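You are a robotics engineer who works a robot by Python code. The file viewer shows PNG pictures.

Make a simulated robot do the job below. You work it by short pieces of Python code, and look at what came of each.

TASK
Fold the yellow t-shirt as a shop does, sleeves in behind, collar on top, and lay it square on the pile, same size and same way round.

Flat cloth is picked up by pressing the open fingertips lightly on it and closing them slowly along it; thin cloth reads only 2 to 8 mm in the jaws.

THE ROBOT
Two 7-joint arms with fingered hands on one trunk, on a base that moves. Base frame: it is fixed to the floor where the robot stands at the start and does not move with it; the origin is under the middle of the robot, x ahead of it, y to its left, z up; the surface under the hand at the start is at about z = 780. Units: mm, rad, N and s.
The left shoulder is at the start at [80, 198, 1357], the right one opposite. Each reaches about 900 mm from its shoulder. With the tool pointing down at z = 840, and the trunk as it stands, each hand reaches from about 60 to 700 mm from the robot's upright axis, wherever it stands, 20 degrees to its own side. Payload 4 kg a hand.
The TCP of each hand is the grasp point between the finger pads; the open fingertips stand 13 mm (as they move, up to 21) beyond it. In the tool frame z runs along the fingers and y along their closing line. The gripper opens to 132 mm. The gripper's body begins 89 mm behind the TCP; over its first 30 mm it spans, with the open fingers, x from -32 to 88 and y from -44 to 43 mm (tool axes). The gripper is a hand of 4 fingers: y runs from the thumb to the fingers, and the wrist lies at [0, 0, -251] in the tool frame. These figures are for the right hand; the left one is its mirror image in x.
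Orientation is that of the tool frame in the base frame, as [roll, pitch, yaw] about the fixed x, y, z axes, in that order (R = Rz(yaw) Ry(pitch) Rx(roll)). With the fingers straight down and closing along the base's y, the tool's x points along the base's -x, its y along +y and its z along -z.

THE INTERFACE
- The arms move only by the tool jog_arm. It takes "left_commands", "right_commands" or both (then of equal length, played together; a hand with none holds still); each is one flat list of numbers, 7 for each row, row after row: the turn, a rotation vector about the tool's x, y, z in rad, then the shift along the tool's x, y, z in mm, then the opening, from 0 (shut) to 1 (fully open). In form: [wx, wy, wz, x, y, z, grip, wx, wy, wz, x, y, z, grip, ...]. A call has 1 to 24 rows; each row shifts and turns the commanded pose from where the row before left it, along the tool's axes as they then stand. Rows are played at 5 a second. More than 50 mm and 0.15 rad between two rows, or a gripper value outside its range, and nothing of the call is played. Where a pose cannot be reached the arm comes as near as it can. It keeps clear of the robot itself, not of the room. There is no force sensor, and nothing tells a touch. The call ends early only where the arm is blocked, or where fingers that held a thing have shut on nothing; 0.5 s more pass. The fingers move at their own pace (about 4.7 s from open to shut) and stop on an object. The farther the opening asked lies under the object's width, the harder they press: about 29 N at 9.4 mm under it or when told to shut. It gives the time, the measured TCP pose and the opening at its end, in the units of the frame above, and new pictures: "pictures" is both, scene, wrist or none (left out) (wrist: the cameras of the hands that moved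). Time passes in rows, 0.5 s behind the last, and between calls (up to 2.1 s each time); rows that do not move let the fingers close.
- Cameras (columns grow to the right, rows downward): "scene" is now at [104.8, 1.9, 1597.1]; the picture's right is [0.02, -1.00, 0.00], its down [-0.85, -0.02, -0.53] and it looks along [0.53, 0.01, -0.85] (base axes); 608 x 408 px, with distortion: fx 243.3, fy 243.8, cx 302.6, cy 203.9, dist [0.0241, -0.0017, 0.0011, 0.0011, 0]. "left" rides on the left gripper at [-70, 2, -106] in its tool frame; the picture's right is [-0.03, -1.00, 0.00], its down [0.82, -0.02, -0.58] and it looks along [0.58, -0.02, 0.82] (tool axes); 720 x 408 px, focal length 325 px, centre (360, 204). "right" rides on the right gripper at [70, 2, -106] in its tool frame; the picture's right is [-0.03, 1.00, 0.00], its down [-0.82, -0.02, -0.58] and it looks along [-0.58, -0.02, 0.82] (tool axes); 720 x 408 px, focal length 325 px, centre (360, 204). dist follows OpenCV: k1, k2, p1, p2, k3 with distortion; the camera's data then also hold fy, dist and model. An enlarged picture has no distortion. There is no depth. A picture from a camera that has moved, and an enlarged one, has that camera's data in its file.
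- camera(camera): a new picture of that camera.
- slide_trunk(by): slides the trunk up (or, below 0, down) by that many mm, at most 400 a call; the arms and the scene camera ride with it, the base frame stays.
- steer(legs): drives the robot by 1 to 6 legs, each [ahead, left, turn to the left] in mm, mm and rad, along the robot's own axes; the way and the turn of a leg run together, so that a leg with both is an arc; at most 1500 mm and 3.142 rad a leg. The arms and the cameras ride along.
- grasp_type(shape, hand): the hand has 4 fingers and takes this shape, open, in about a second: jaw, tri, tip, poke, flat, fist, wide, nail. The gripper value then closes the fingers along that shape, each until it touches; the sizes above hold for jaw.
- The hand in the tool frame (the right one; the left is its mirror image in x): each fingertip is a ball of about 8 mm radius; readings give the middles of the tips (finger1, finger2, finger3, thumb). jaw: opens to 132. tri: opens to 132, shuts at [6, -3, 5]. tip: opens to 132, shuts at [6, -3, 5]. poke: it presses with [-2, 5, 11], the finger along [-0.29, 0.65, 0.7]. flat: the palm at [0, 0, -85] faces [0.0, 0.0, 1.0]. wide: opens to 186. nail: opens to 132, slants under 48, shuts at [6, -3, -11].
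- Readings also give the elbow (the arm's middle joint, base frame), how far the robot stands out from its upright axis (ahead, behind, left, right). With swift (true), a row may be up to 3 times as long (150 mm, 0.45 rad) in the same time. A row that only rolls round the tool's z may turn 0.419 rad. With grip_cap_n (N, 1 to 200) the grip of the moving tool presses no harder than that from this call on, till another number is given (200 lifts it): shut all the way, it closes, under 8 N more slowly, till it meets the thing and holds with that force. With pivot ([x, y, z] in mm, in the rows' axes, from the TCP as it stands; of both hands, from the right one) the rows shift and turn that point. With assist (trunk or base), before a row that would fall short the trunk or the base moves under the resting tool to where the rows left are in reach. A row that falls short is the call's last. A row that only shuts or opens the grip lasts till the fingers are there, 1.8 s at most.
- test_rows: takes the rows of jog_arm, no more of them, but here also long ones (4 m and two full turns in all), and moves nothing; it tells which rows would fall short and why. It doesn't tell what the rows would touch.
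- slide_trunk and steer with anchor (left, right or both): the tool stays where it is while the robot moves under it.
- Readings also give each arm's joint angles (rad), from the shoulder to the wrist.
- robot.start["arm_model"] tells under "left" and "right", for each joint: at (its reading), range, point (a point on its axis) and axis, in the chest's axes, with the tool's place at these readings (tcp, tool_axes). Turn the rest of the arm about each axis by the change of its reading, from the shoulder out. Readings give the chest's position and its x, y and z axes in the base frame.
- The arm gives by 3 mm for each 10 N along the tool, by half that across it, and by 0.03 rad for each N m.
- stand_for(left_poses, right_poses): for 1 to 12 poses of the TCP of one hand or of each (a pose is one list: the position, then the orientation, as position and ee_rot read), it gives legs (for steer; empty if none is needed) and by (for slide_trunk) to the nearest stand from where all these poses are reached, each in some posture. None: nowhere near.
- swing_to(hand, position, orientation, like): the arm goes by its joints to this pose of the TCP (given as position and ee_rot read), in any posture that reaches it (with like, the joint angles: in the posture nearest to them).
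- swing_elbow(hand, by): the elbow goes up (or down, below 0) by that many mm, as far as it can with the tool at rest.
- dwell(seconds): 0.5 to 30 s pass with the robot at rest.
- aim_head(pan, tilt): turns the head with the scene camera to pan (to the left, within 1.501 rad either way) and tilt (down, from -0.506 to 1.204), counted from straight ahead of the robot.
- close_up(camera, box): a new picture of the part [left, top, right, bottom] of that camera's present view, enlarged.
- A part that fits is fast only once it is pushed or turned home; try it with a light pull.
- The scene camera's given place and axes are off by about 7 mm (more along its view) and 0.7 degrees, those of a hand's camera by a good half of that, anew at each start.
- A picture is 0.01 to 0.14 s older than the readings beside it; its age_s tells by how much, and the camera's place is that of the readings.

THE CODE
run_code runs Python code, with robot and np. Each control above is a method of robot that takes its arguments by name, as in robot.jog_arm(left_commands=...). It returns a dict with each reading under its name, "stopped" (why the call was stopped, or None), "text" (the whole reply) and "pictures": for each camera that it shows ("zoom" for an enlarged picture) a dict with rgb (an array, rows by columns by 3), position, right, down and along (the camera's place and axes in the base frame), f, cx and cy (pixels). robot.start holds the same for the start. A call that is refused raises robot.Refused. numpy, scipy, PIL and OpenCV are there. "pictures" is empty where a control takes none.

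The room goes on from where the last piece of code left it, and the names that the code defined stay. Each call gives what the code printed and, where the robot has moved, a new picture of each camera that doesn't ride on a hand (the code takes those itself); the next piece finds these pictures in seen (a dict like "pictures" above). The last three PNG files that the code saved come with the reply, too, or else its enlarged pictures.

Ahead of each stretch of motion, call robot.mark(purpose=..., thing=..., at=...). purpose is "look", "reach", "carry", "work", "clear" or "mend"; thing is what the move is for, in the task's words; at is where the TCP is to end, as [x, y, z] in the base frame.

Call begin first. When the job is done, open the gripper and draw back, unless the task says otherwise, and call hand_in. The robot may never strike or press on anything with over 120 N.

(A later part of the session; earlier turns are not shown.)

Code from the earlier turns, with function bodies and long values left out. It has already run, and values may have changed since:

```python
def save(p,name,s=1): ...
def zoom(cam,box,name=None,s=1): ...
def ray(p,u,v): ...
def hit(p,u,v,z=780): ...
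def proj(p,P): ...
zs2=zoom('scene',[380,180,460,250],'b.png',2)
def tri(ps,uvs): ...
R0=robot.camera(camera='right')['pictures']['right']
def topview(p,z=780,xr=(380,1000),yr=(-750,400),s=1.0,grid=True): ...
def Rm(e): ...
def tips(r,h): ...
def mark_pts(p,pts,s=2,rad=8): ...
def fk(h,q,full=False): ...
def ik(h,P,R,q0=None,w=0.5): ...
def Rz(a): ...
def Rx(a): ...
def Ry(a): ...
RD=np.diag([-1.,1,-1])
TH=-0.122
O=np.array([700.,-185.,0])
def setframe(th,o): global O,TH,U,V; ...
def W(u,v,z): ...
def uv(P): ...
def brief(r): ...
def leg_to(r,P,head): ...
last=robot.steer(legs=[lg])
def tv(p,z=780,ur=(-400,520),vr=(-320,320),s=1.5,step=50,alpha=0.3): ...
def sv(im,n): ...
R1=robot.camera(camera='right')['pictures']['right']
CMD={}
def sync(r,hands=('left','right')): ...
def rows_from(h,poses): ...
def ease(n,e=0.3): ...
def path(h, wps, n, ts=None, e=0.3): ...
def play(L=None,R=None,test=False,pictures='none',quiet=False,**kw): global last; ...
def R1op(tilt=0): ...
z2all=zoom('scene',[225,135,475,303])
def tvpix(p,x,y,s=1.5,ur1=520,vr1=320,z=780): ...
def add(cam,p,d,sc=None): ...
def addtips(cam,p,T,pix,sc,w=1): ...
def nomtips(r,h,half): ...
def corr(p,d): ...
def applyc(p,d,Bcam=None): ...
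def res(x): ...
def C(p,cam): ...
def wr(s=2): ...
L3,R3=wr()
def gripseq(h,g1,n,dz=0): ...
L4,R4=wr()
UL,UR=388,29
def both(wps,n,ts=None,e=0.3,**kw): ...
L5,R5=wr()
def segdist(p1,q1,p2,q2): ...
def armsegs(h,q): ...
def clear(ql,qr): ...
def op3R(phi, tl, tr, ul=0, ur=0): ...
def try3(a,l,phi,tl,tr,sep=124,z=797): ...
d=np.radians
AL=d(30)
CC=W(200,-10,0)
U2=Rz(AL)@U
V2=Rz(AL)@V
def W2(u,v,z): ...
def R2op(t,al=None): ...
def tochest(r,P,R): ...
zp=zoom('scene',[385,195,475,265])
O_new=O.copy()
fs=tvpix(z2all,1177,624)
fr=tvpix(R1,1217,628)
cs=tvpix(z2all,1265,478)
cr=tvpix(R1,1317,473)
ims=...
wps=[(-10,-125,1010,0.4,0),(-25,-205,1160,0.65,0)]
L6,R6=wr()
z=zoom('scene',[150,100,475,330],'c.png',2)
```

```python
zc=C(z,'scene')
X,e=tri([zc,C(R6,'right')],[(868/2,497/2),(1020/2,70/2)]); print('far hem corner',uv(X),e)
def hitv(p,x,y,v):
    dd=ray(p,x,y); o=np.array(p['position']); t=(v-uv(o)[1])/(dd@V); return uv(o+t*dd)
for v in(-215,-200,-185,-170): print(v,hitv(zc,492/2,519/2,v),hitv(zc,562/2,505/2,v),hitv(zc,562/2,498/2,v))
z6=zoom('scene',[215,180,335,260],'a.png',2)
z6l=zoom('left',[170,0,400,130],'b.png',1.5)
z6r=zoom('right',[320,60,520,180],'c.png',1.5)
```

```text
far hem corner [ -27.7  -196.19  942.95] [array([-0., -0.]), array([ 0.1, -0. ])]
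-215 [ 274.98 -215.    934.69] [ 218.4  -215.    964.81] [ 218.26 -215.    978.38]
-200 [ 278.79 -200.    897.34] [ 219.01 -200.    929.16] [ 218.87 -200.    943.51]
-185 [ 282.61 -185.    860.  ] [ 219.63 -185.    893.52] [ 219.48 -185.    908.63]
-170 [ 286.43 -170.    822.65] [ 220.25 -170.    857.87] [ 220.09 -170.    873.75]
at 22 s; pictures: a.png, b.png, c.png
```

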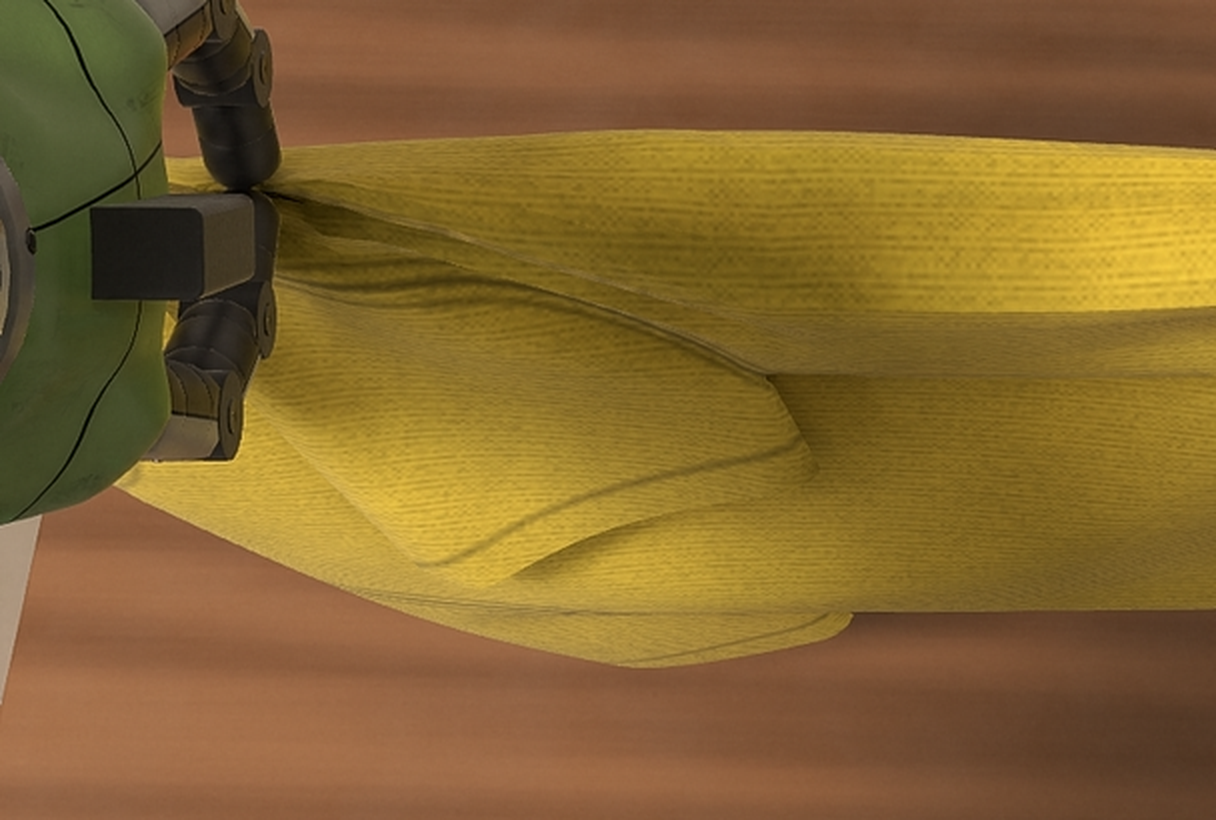

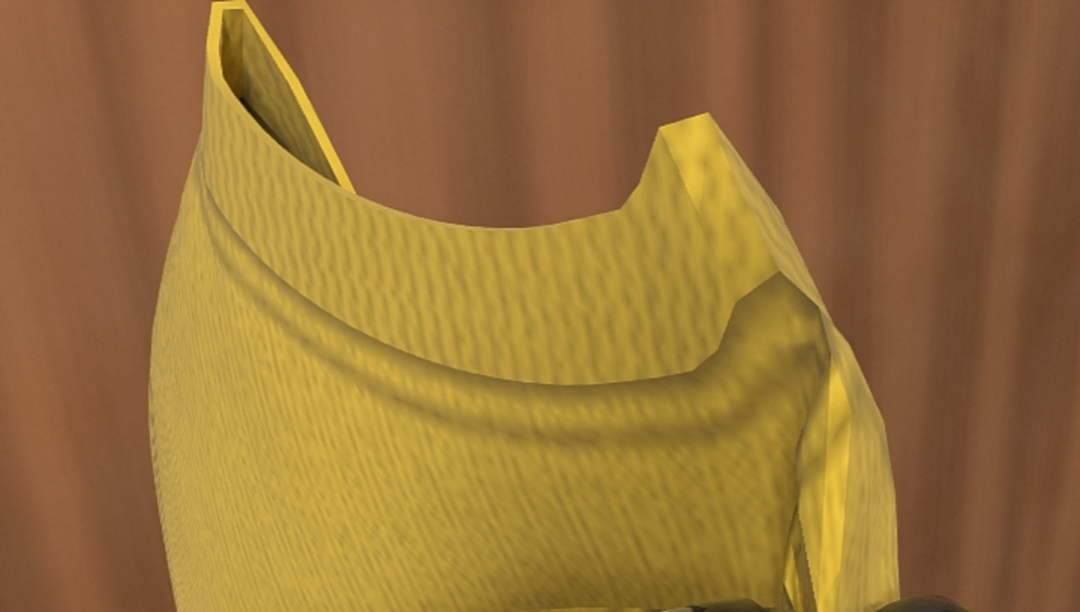

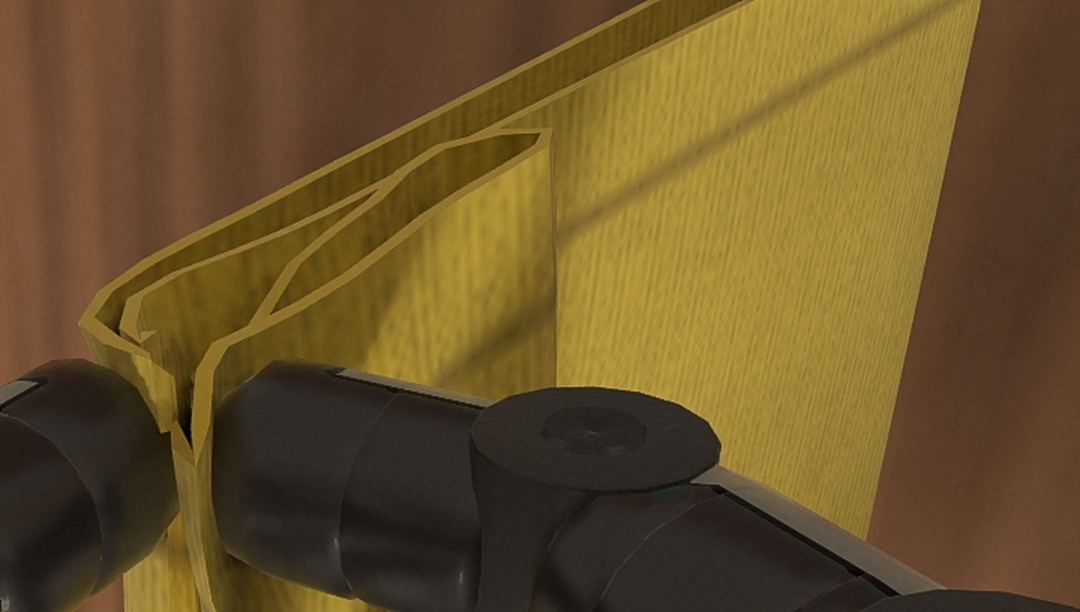

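```python
def hitu(p,x,y,u):
    dd=ray(p,x,y); o=np.array(p['position']); t=(u-uv(o)[0])/(dd@U); return uv(o+t*dd)
pr=C(z6r,'right')
for nm,(x,y) in dict(flapcorner=(548,132),b1=(85,322),b2=(150,352),b3=(190,450),f1=(212,345),f2=(400,235)).items():
    print(nm,[hitu(pr,x/1.5,y/1.5,u) for u in(-24,-28)])
print(uv(last['right_position']), uv(tips(last,'right').mean(0)))
pc=C(R6,'right'); print(hitu(pc,510,35,-25),hitu(pc,494,34,-25))
# earlier picture: hem corner at 75 mm lift
print(hitu(C(R5,'right'),107/2,132/2,0),uv(hit(C(R5,'right'),107/2,132/2,781.5)),hitu(C(R5,'right'),787/2,167/2,0))
print(uv(hit(C(R4,'right'),990/2,222/2,781.5)),uv(hit(C(R3,'right'),1102/2,228/2,781.5)))
```

```text
flapcorner [array([ -24.  , -200.28, 1098.31]), array([ -28.  , -206.94, 1111.65])]
b1 [array([ -24.  , -195.8 , 1160.38]), array([ -28.  , -202.87, 1168.1 ])]
b2 [array([ -24.  , -203.26, 1162.1 ]), array([ -28.  , -209.65, 1169.67])]
b3 [array([ -24.  , -215.2 , 1172.88]), array([ -28.  , -220.52, 1179.48])]
f1 [array([ -24.  , -206.05, 1158.65]), array([ -28.  , -212.19, 1166.54])]
f2 [array([ -24.  , -204.48, 1131.5 ]), array([ -28.  , -210.77, 1141.83])]
[   4.53 -206.78 1160.1 ] [   4.44 -204.49 1159.05]
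[ -25.   -190.99  922.87] [ -25.   -177.76  923.7 ]
[ -0.   112.94 775.65] [ -1.24 106.72 781.5 ] [   0.   -105.    811.85]
[  -0.36 -144.96  781.5 ] [   1.4 -167.4  781.5]
at 22 s; pictures: none, as the robot has not moved
```

```python
def both(wps,n,ts=None,e=0.3,**kw):
    Lp=path('left',[(W(UL+du,v,z),R1op(t),g) for (du,v,z,t,g) in wps],n,ts,e)
    Rp=path('right',[(W(UR+du,v,z),R1op(t),g) for (du,v,z,t,g) in wps],n,ts,e)
    if kw.get('test'):
        print('max step',np.maximum(np.abs(rows_from('left',Lp)).max(0),np.abs(rows_from('right',Rp)).max(0)))
    return play(Lp,Rp,**kw)
wps=[(-25,-228,1137,0.62,0),(-25,-203,1110,0.6,0),(-25,-160,1092,0.55,0),(-25,-48,980,0.4,0)]
t=both(wps,24,e=0.2,test=True)
if 'every row is in reach' in t['text']:
    robot.mark(purpose='work',thing='yellow t-shirt',at=W(UL-25,-48,980).tolist())
    r=both(wps,24,e=0.2)
    L7,R7=wr()
    z7=zoom('scene',[215,160,415,295],'c.png',2)
```

```text
max step [ 0.01  0.    0.    0.   10.67 14.7   0.  ]
every row is in reach
left fingertips at the last pose, as now bent (base frame): [[686.0, 198.0, 976.0], [683.0, 162.0, 976.0], [696.0, 160.0, 981.0], [701.0, 197.0, 981.0]]
right fingertips at the last pose, as now bent (base frame): [[637.0, -195.0, 976.0], [641.0, -159.0, 976.0], [656.0, -161.0, 981.0], [652.0, -196.0, 981.0]]
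t 26.8 stopped None base [130.8, 91.8, -0.128] chest [133.6, 88.6, 1357.1]
  left uvz [363.08 -46.72 980.5 ] rot [-2.74, -0.005, -1.691] open 9.7 q [-0.103, -0.166, 0.735, 1.606, 2.318, 2.215, -0.693]
  right uvz [  4.17 -47.85 980.7 ] rot [-2.735, -0.002, -1.691] open 10.7 q [0.005, -0.258, 0.885, 1.508, 2.403, 2.142, -0.752]
  err left [ 1.28 -0.08  0.5 ] [ 2.  4. -4.]
  err right [0.17 0.15 0.7 ] [ 7.  1. -2.]
at 27 s; pictures: scene, a.png, b.png, c.png
```

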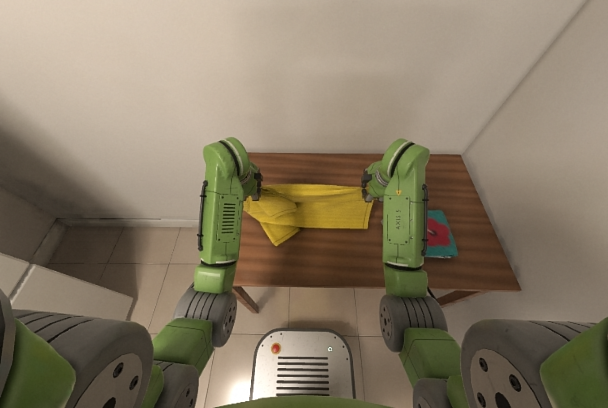

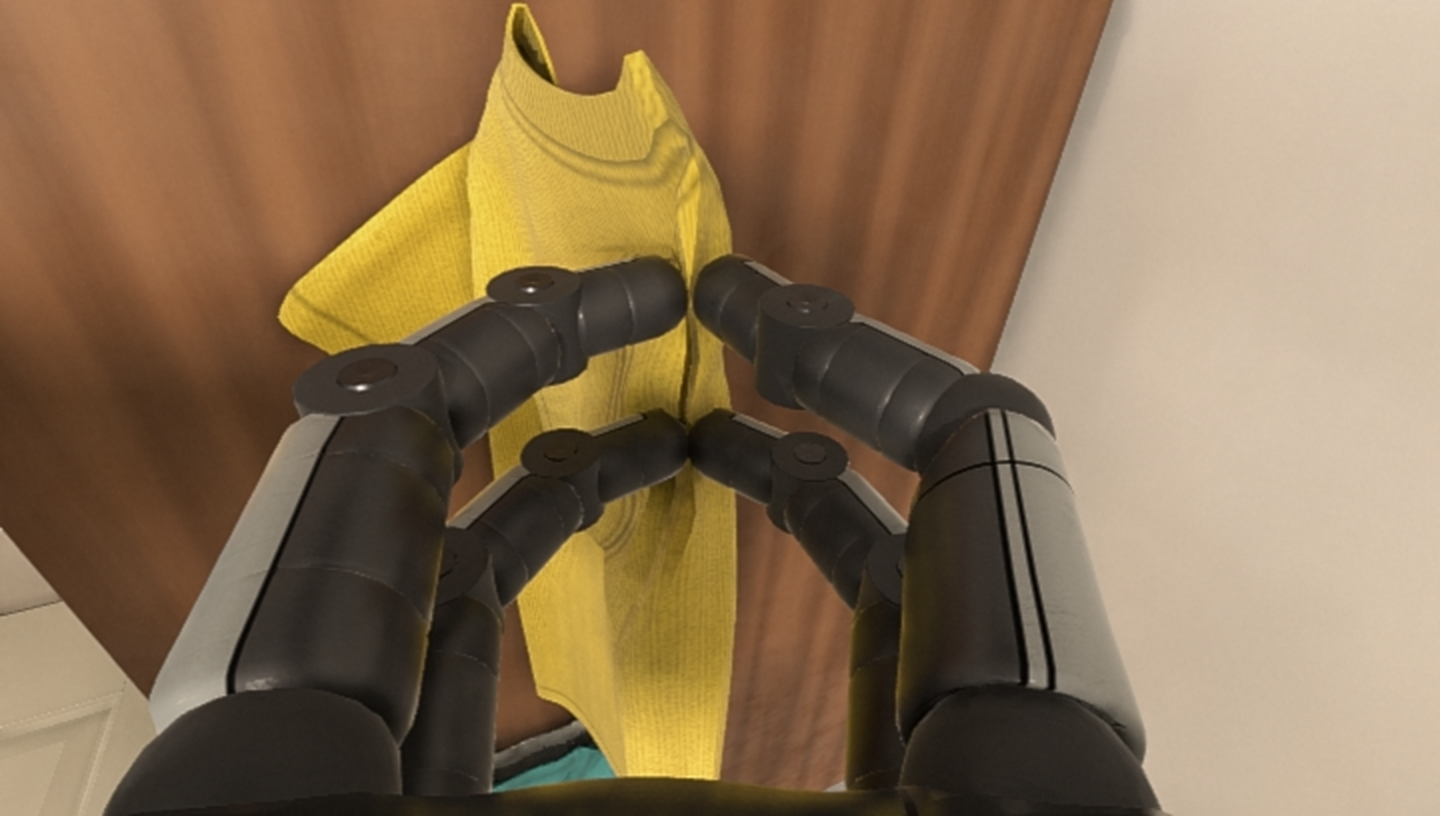

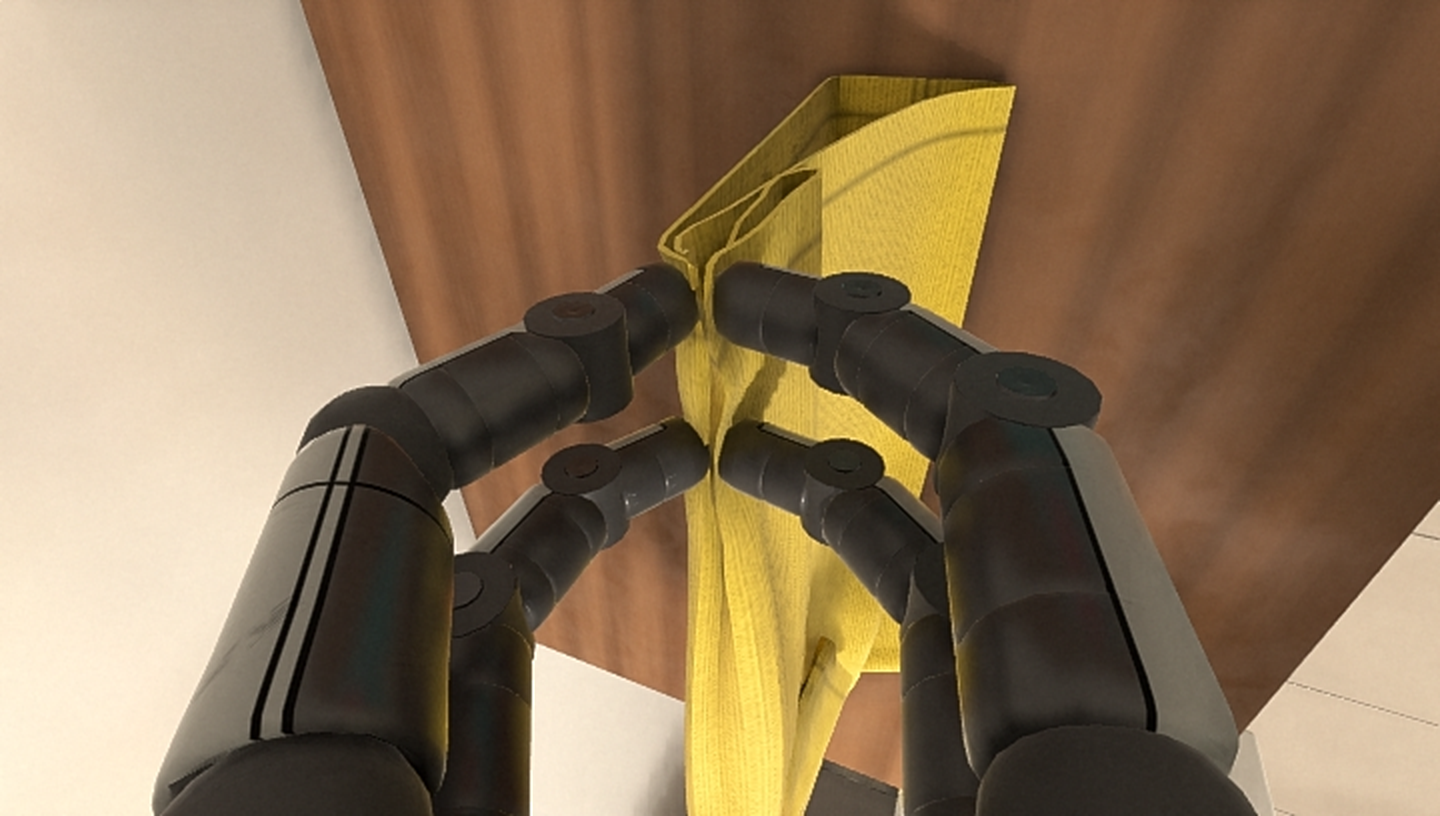

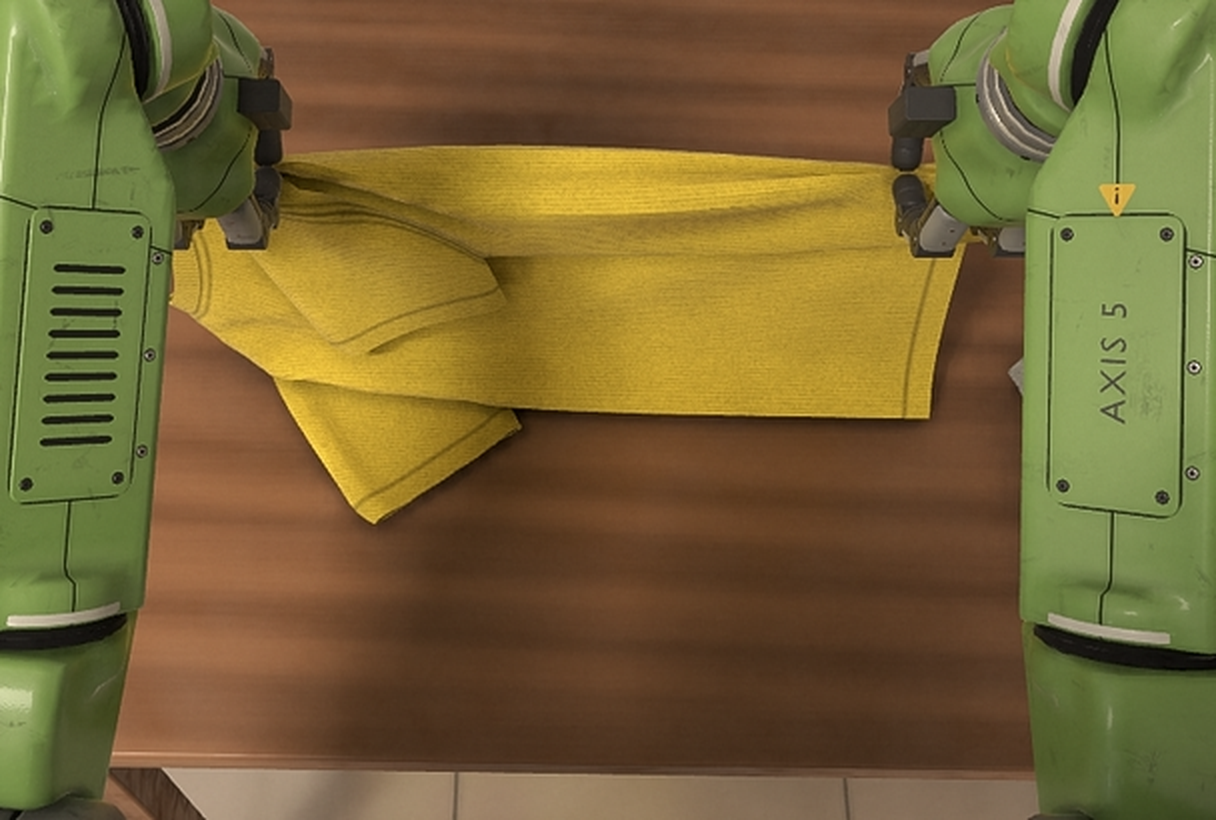

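```python
sv(tv(C(z7,'scene'),z=784,ur=(-100,460),vr=(-240,100),s=2.4,step=20,alpha=0.2),'a.png')
z7b=zoom('scene',[245,190,315,250],'b.png',2)
z7c=zoom('left',[120,0,400,260],'c.png',1.5)
print(uv(hit(C(R7,'right'),1015/2,87/2,783)),uv(hit(C(R7,'right'),832/2,77/2,783)),uv(hit(C(L7,'left'),279/2,316/2,785)))
```

```text
[-25.2  -89.77 783.  ] [-25.76 -17.75 783.  ] [ 302.45 -156.63  785.  ]
at 27 s; pictures: a.png, b.png, c.png
```

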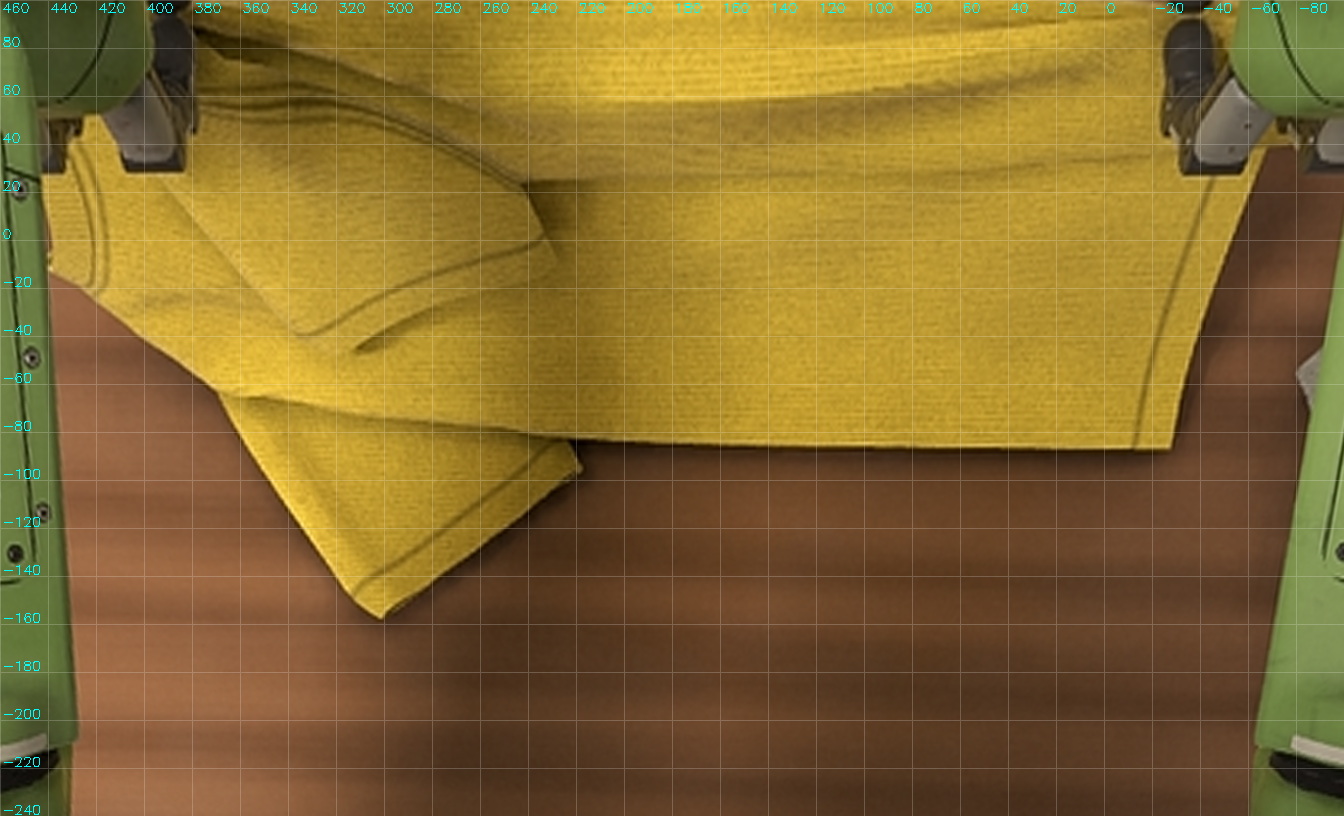

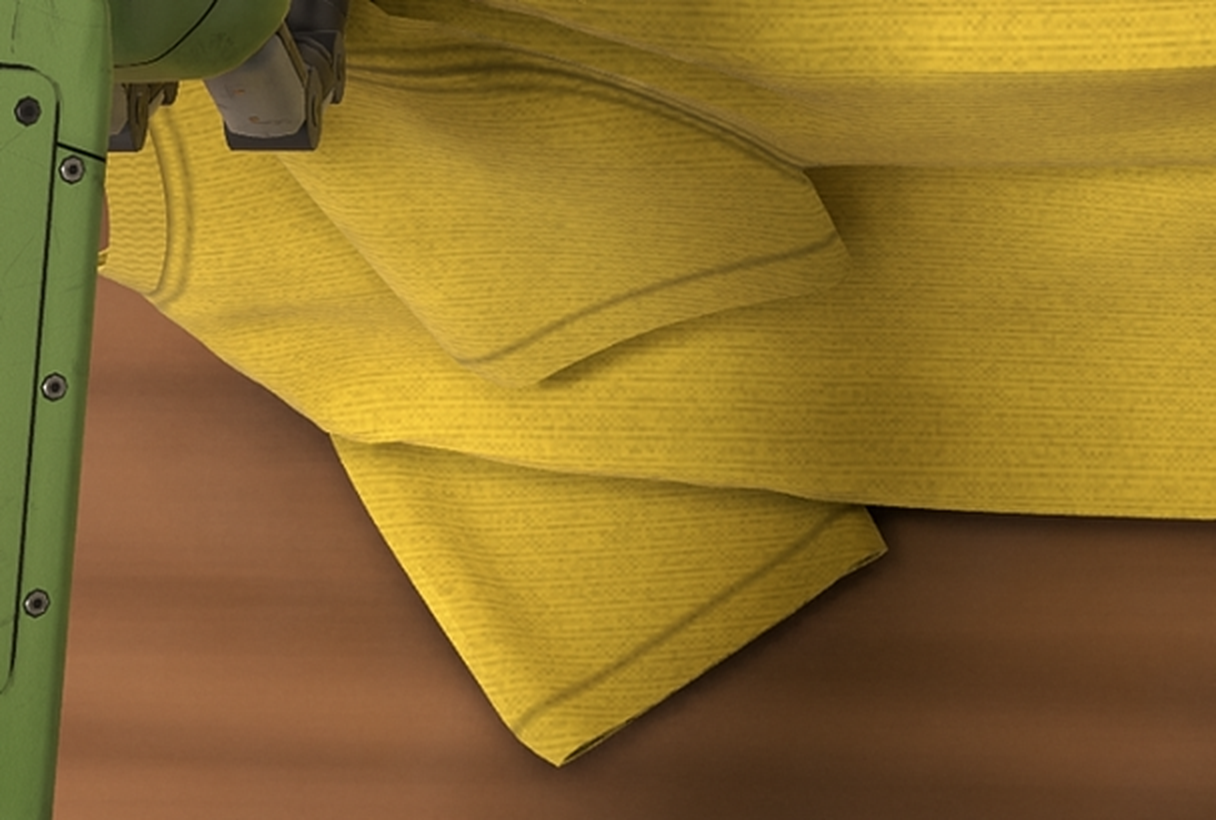

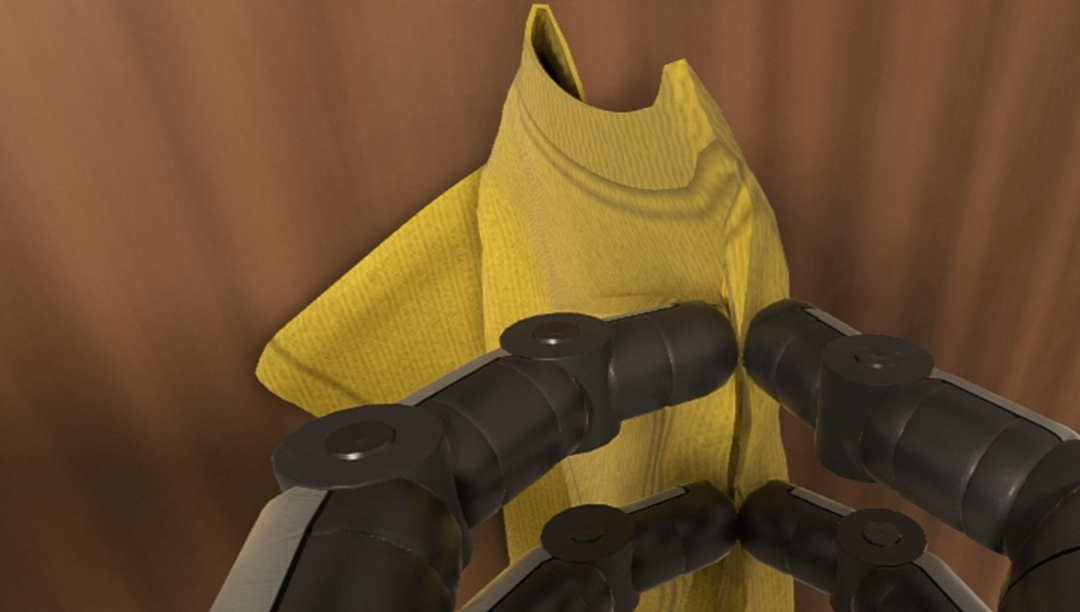

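```python
AL=d(12); U2=Rz(AL)@U; V2=Rz(AL)@V; CC=W(363,-25,0)   # origin of the strip frame: under the left hand
def uv2(P): dd=np.asarray(P,float)-CC; return np.array([dd@U2,dd@V2,np.asarray(P)[2]])
SEP=359
def both2(wps,n,ts=None,e=0.3,**kw):
    Lp=path('left',[(W2(0,v,z),R2op(t),g) for (v,z,t,g) in wps],n,ts,e)
    Rp=path('right',[(W2(-SEP,v,z),R2op(t),g) for (v,z,t,g) in wps],n,ts,e)
    if kw.get('test'):
        ds=[np.linalg.norm(a[0]-b[0]) for a,b in zip(Lp,Rp)]
        print('max step',np.maximum(np.abs(rows_from('left',Lp)).max(0),np.abs(rows_from('right',Rp)).max(0)),min(ds),max(ds))
    return play(Lp,Rp,**kw)
wps=[(0,1020,0.4,0),(52,975,0.35,0)]
t=both2(wps,18,ts=[0,0.55,1],e=0.2,test=True)
if 'every row is in reach' in t['text']:
    robot.mark(purpose='mend',thing='yellow t-shirt',at=W2(0,52,975).tolist())
    r=both2(wps,18,ts=[0,0.55,1],e=0.2)
    L8,R8=wr()
    z8=zoom('scene',[215,140,415,275],'c.png',2)
```

```text
max step [ 0.01  0.01  0.02  0.65 14.51 11.33  0.  ] 357.121222955246 359.8196840600127
every row is in reach
left fingertips at the last pose, as now bent (base frame): [[757.0, 198.0, 971.0], [760.0, 163.0, 970.0], [774.0, 164.0, 976.0], [772.0, 201.0, 976.0]]
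right fingertips at the last pose, as now bent (base frame): [[790.0, -195.0, 972.0], [786.0, -160.0, 972.0], [801.0, -158.0, 976.0], [805.0, -194.0, 977.0]]
t 31.4 stopped None base [130.8, 91.8, -0.128] chest [134.8, 88.4, 1357.1]
  left uvz [373.48  26.66 976.  ] rot [-2.794, 0.0, -1.48] open 9.4 q [-0.101, 0.152, 0.62, 1.312, 2.272, 2.175, -0.48]
  right uvz [ 22.01 100.07 976.2 ] rot [-2.782, 0.0, -1.485] open 10.5 q [0.003, 0.384, 0.606, 0.942, 2.595, 1.918, -0.82]
  err left [ 0.75 -0.42  1.  ] [-2. -1. -3.]
  err right [-0.5  -0.59  1.2 ] [10.  1.  2.]
at 32 s; pictures: scene, a.png, b.png, c.png
```

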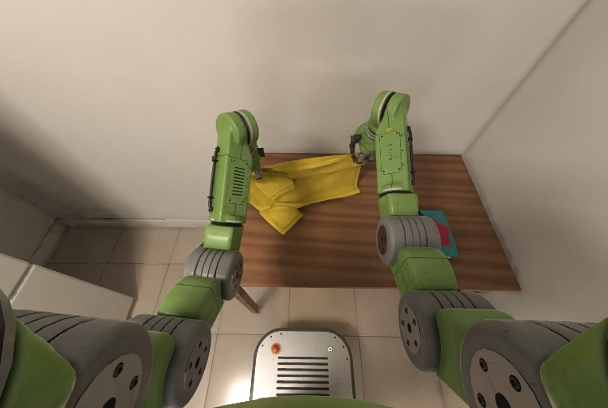

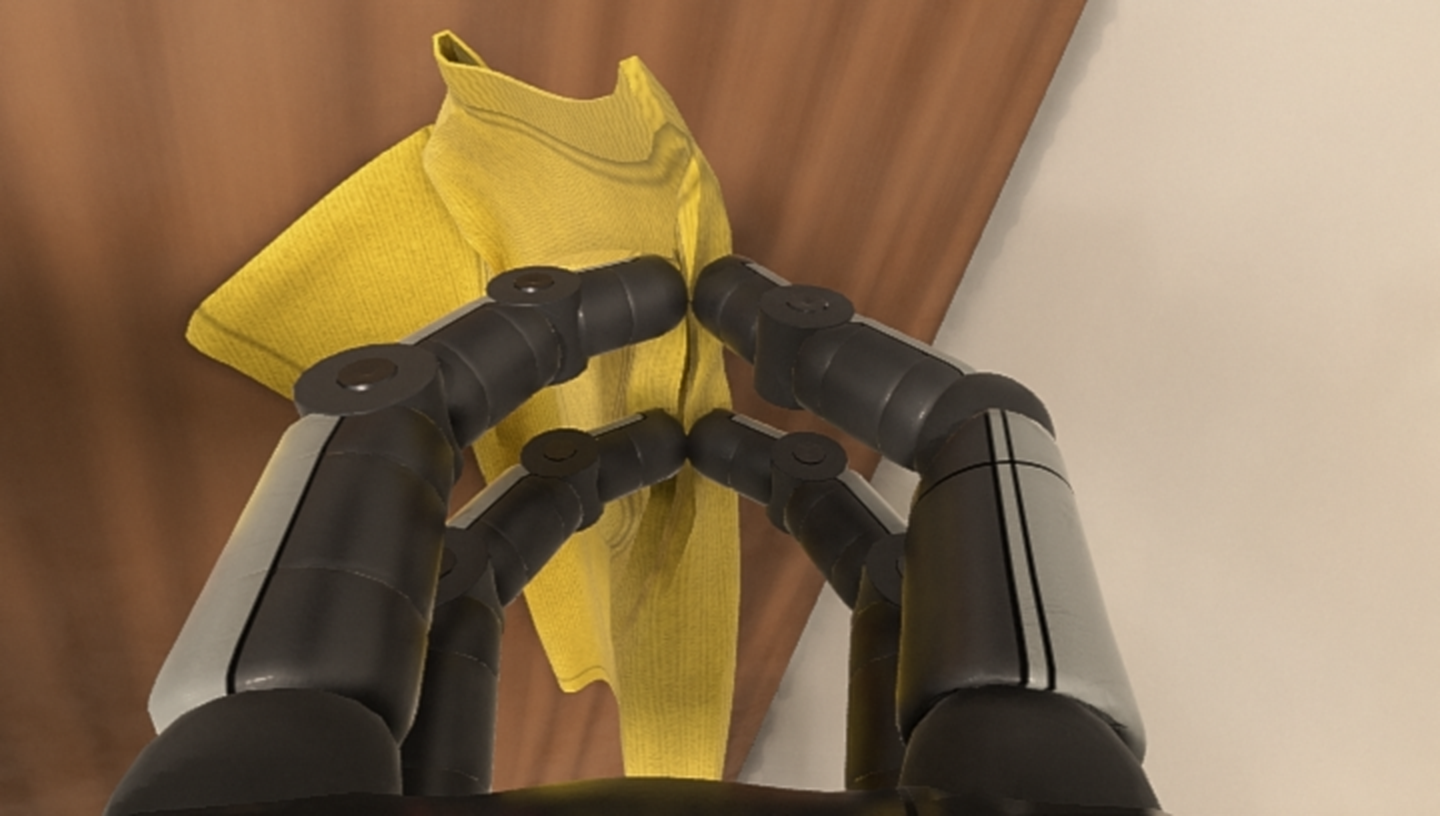

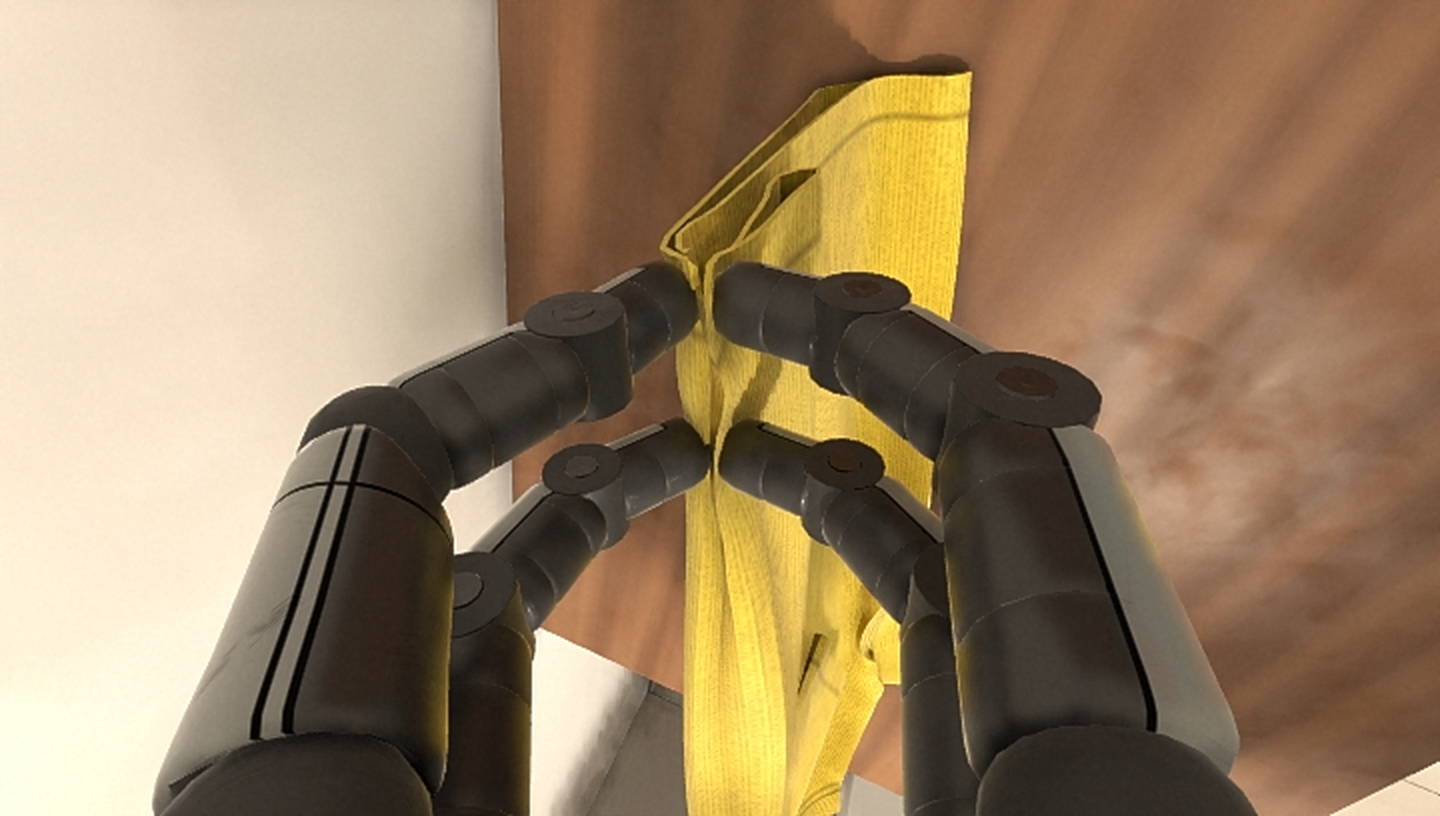

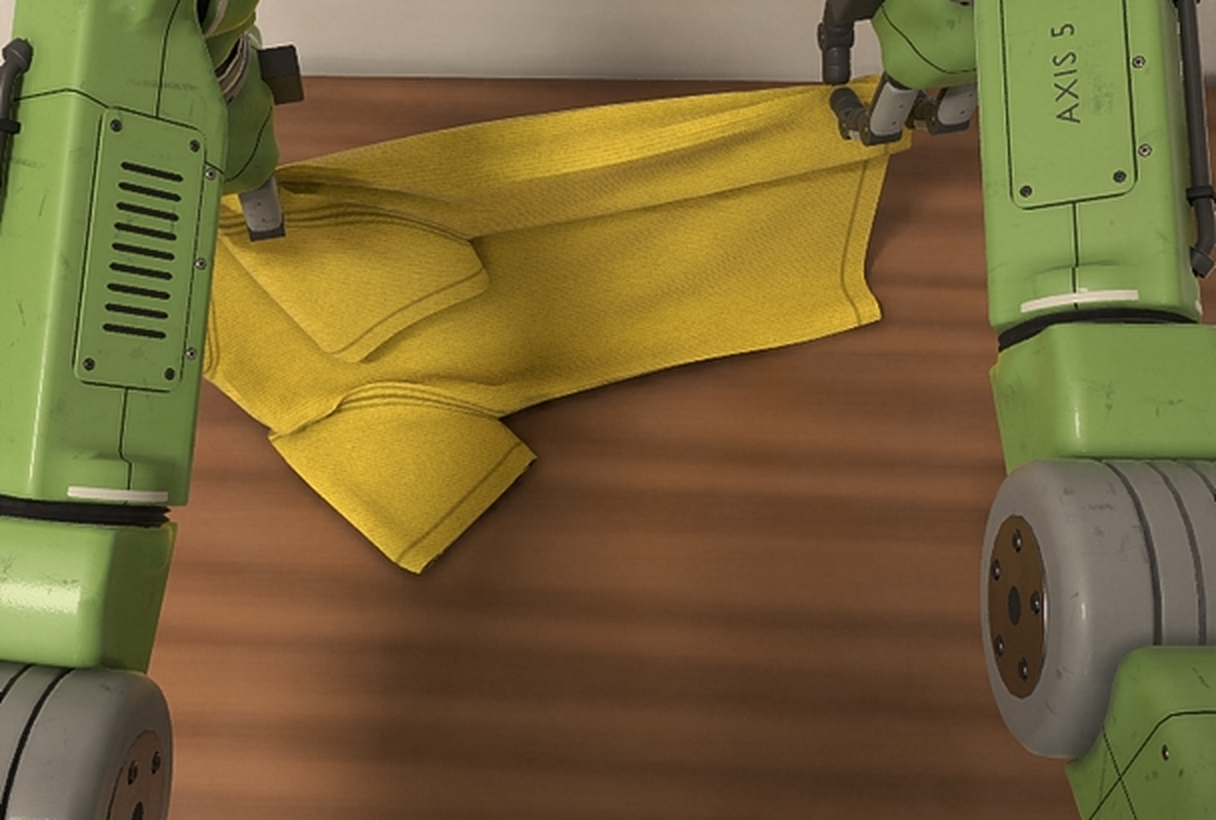

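```python
FR_TABLE=(TH,O.copy())
def tv2(p,**k):
    setframe(FR_TABLE[0]+AL,CC); im=tv(p,**k); setframe(*FR_TABLE); return im
sv(tv2(C(z8,'scene'),z=783,ur=(-440,120),vr=(-160,200),s=2.4,step=20,alpha=0.2),'a.png')
print(uv2(hit(C(R8,'right'),971/2,72/2,783)),uv2(hit(C(L8,'left'),186/2,336/2,785)),uv2(hit(C(L8,'left'),432/2,126/2,785)))
print(uv2(last['left_position']),uv2(last['right_position']))
```

```text
[-393.76   17.5   783.  ] [ -65.11 -102.55  785.  ] [ 11.74   8.79 785.  ]
[ -0.48  52.71 976.  ] [-359.55   51.45  976.2 ]
at 32 s; pictures: a.png
```

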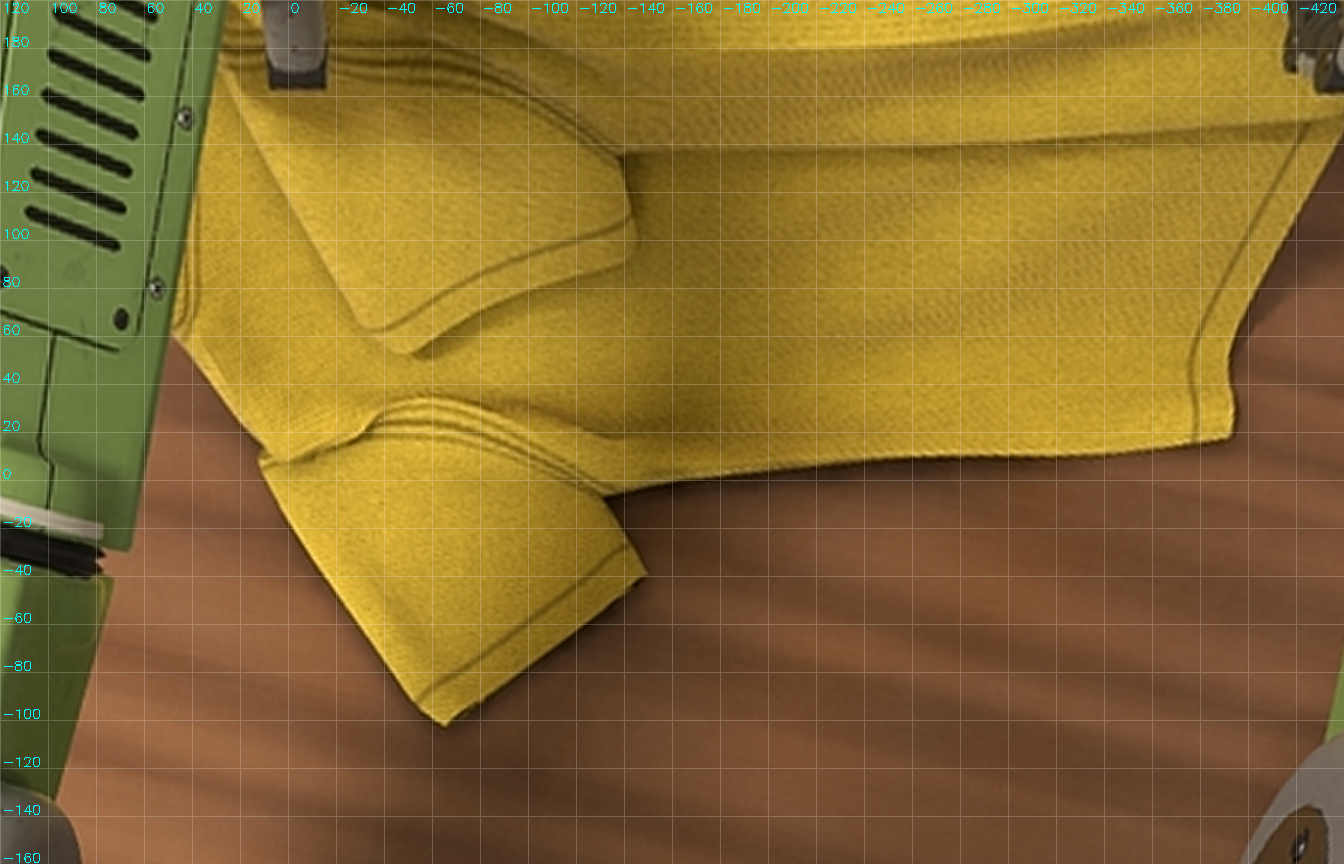

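```python
def pose_pair(vl,vr,z,t,g=0,uc=-SEP/2):
    a=np.arcsin((vr-vl)/SEP); half=SEP/2*np.cos(a)
    R=R2op(t,AL+a)
    return (W2(uc+half,vl,z),R,g),(W2(uc-half,vr,z),R,g)
def both3(wps,n,ts=None,e=0.3,**kw):
    pp=[pose_pair(*w) for w in wps]
    if ts is None:
        c=[(CMD['left'][0]+CMD['right'][0])/2]+[(a[0]+b[0])/2 for a,b in pp]
        dd=np.r_[0,np.cumsum(np.linalg.norm(np.diff(c,axis=0),axis=1)+1e-3)]; ts=dd/dd[-1]
    Lp=path('left',[a for a,b in pp],n,ts,e); Rp=path('right',[b for a,b in pp],n,ts,e)
    if kw.get('test'):
        ds=[np.linalg.norm(a[0]-b[0]) for a,b in zip(Lp,Rp)]
        print('max step',np.maximum(np.abs(rows_from('left',Lp)).max(0),np.abs(rows_from('right',Rp)).max(0)),min(ds),max(ds))
    return play(Lp,Rp,**kw)
wps=[(82,86,947,0.35)]
t=both3(wps,6,test=True)
if 'every row is in reach' in t['text']:
    robot.mark(purpose='work',thing='yellow t-shirt',at=W2(0,82,947).tolist())
    r=both3(wps,6)
    L9,R9=wr()
    z9=zoom('scene',[215,140,415,275])
    sv(tv2(C(z9,'scene'),z=783,ur=(-440,120),vr=(-160,200),s=2.4,step=20,alpha=0.2),'c.png')
```

```text
max step [0.   0.   0.   0.05 4.68 7.95 0.  ] 358.9944287532145 359.00000000000006
every row is in reach
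left fingertips at the last pose, as now bent (base frame): [[786.0, 201.0, 943.0], [790.0, 165.0, 942.0], [804.0, 167.0, 948.0], [802.0, 202.0, 948.0]]
right fingertips at the last pose, as now bent (base frame): [[824.0, -193.0, 944.0], [820.0, -157.0, 943.0], [835.0, -155.0, 949.0], [840.0, -192.0, 949.0]]
t 33.4 stopped None base [130.8, 91.8, -0.128] chest [135.4, 88.5, 1357.1]
  left uvz [380.19  55.86 947.6 ] rot [-2.789, 0.0, -1.471] open 9.4 q [-0.084, 0.257, 0.501, 1.22, 2.372, 2.005, -0.38]
  right uvz [ 29.74 133.58 948.7 ] rot [-2.784, 0.0, -1.477] open 10.5 q [-0.009, 0.559, 0.442, 0.794, 2.684, 1.731, -0.738]
  err left [0.66 0.07 0.6 ] [ 3. -0. -1.]
  err right [-0.17  0.03  1.7 ] [8. 2. 4.]
at 34 s; pictures: scene, a.png, b.png, c.png
```

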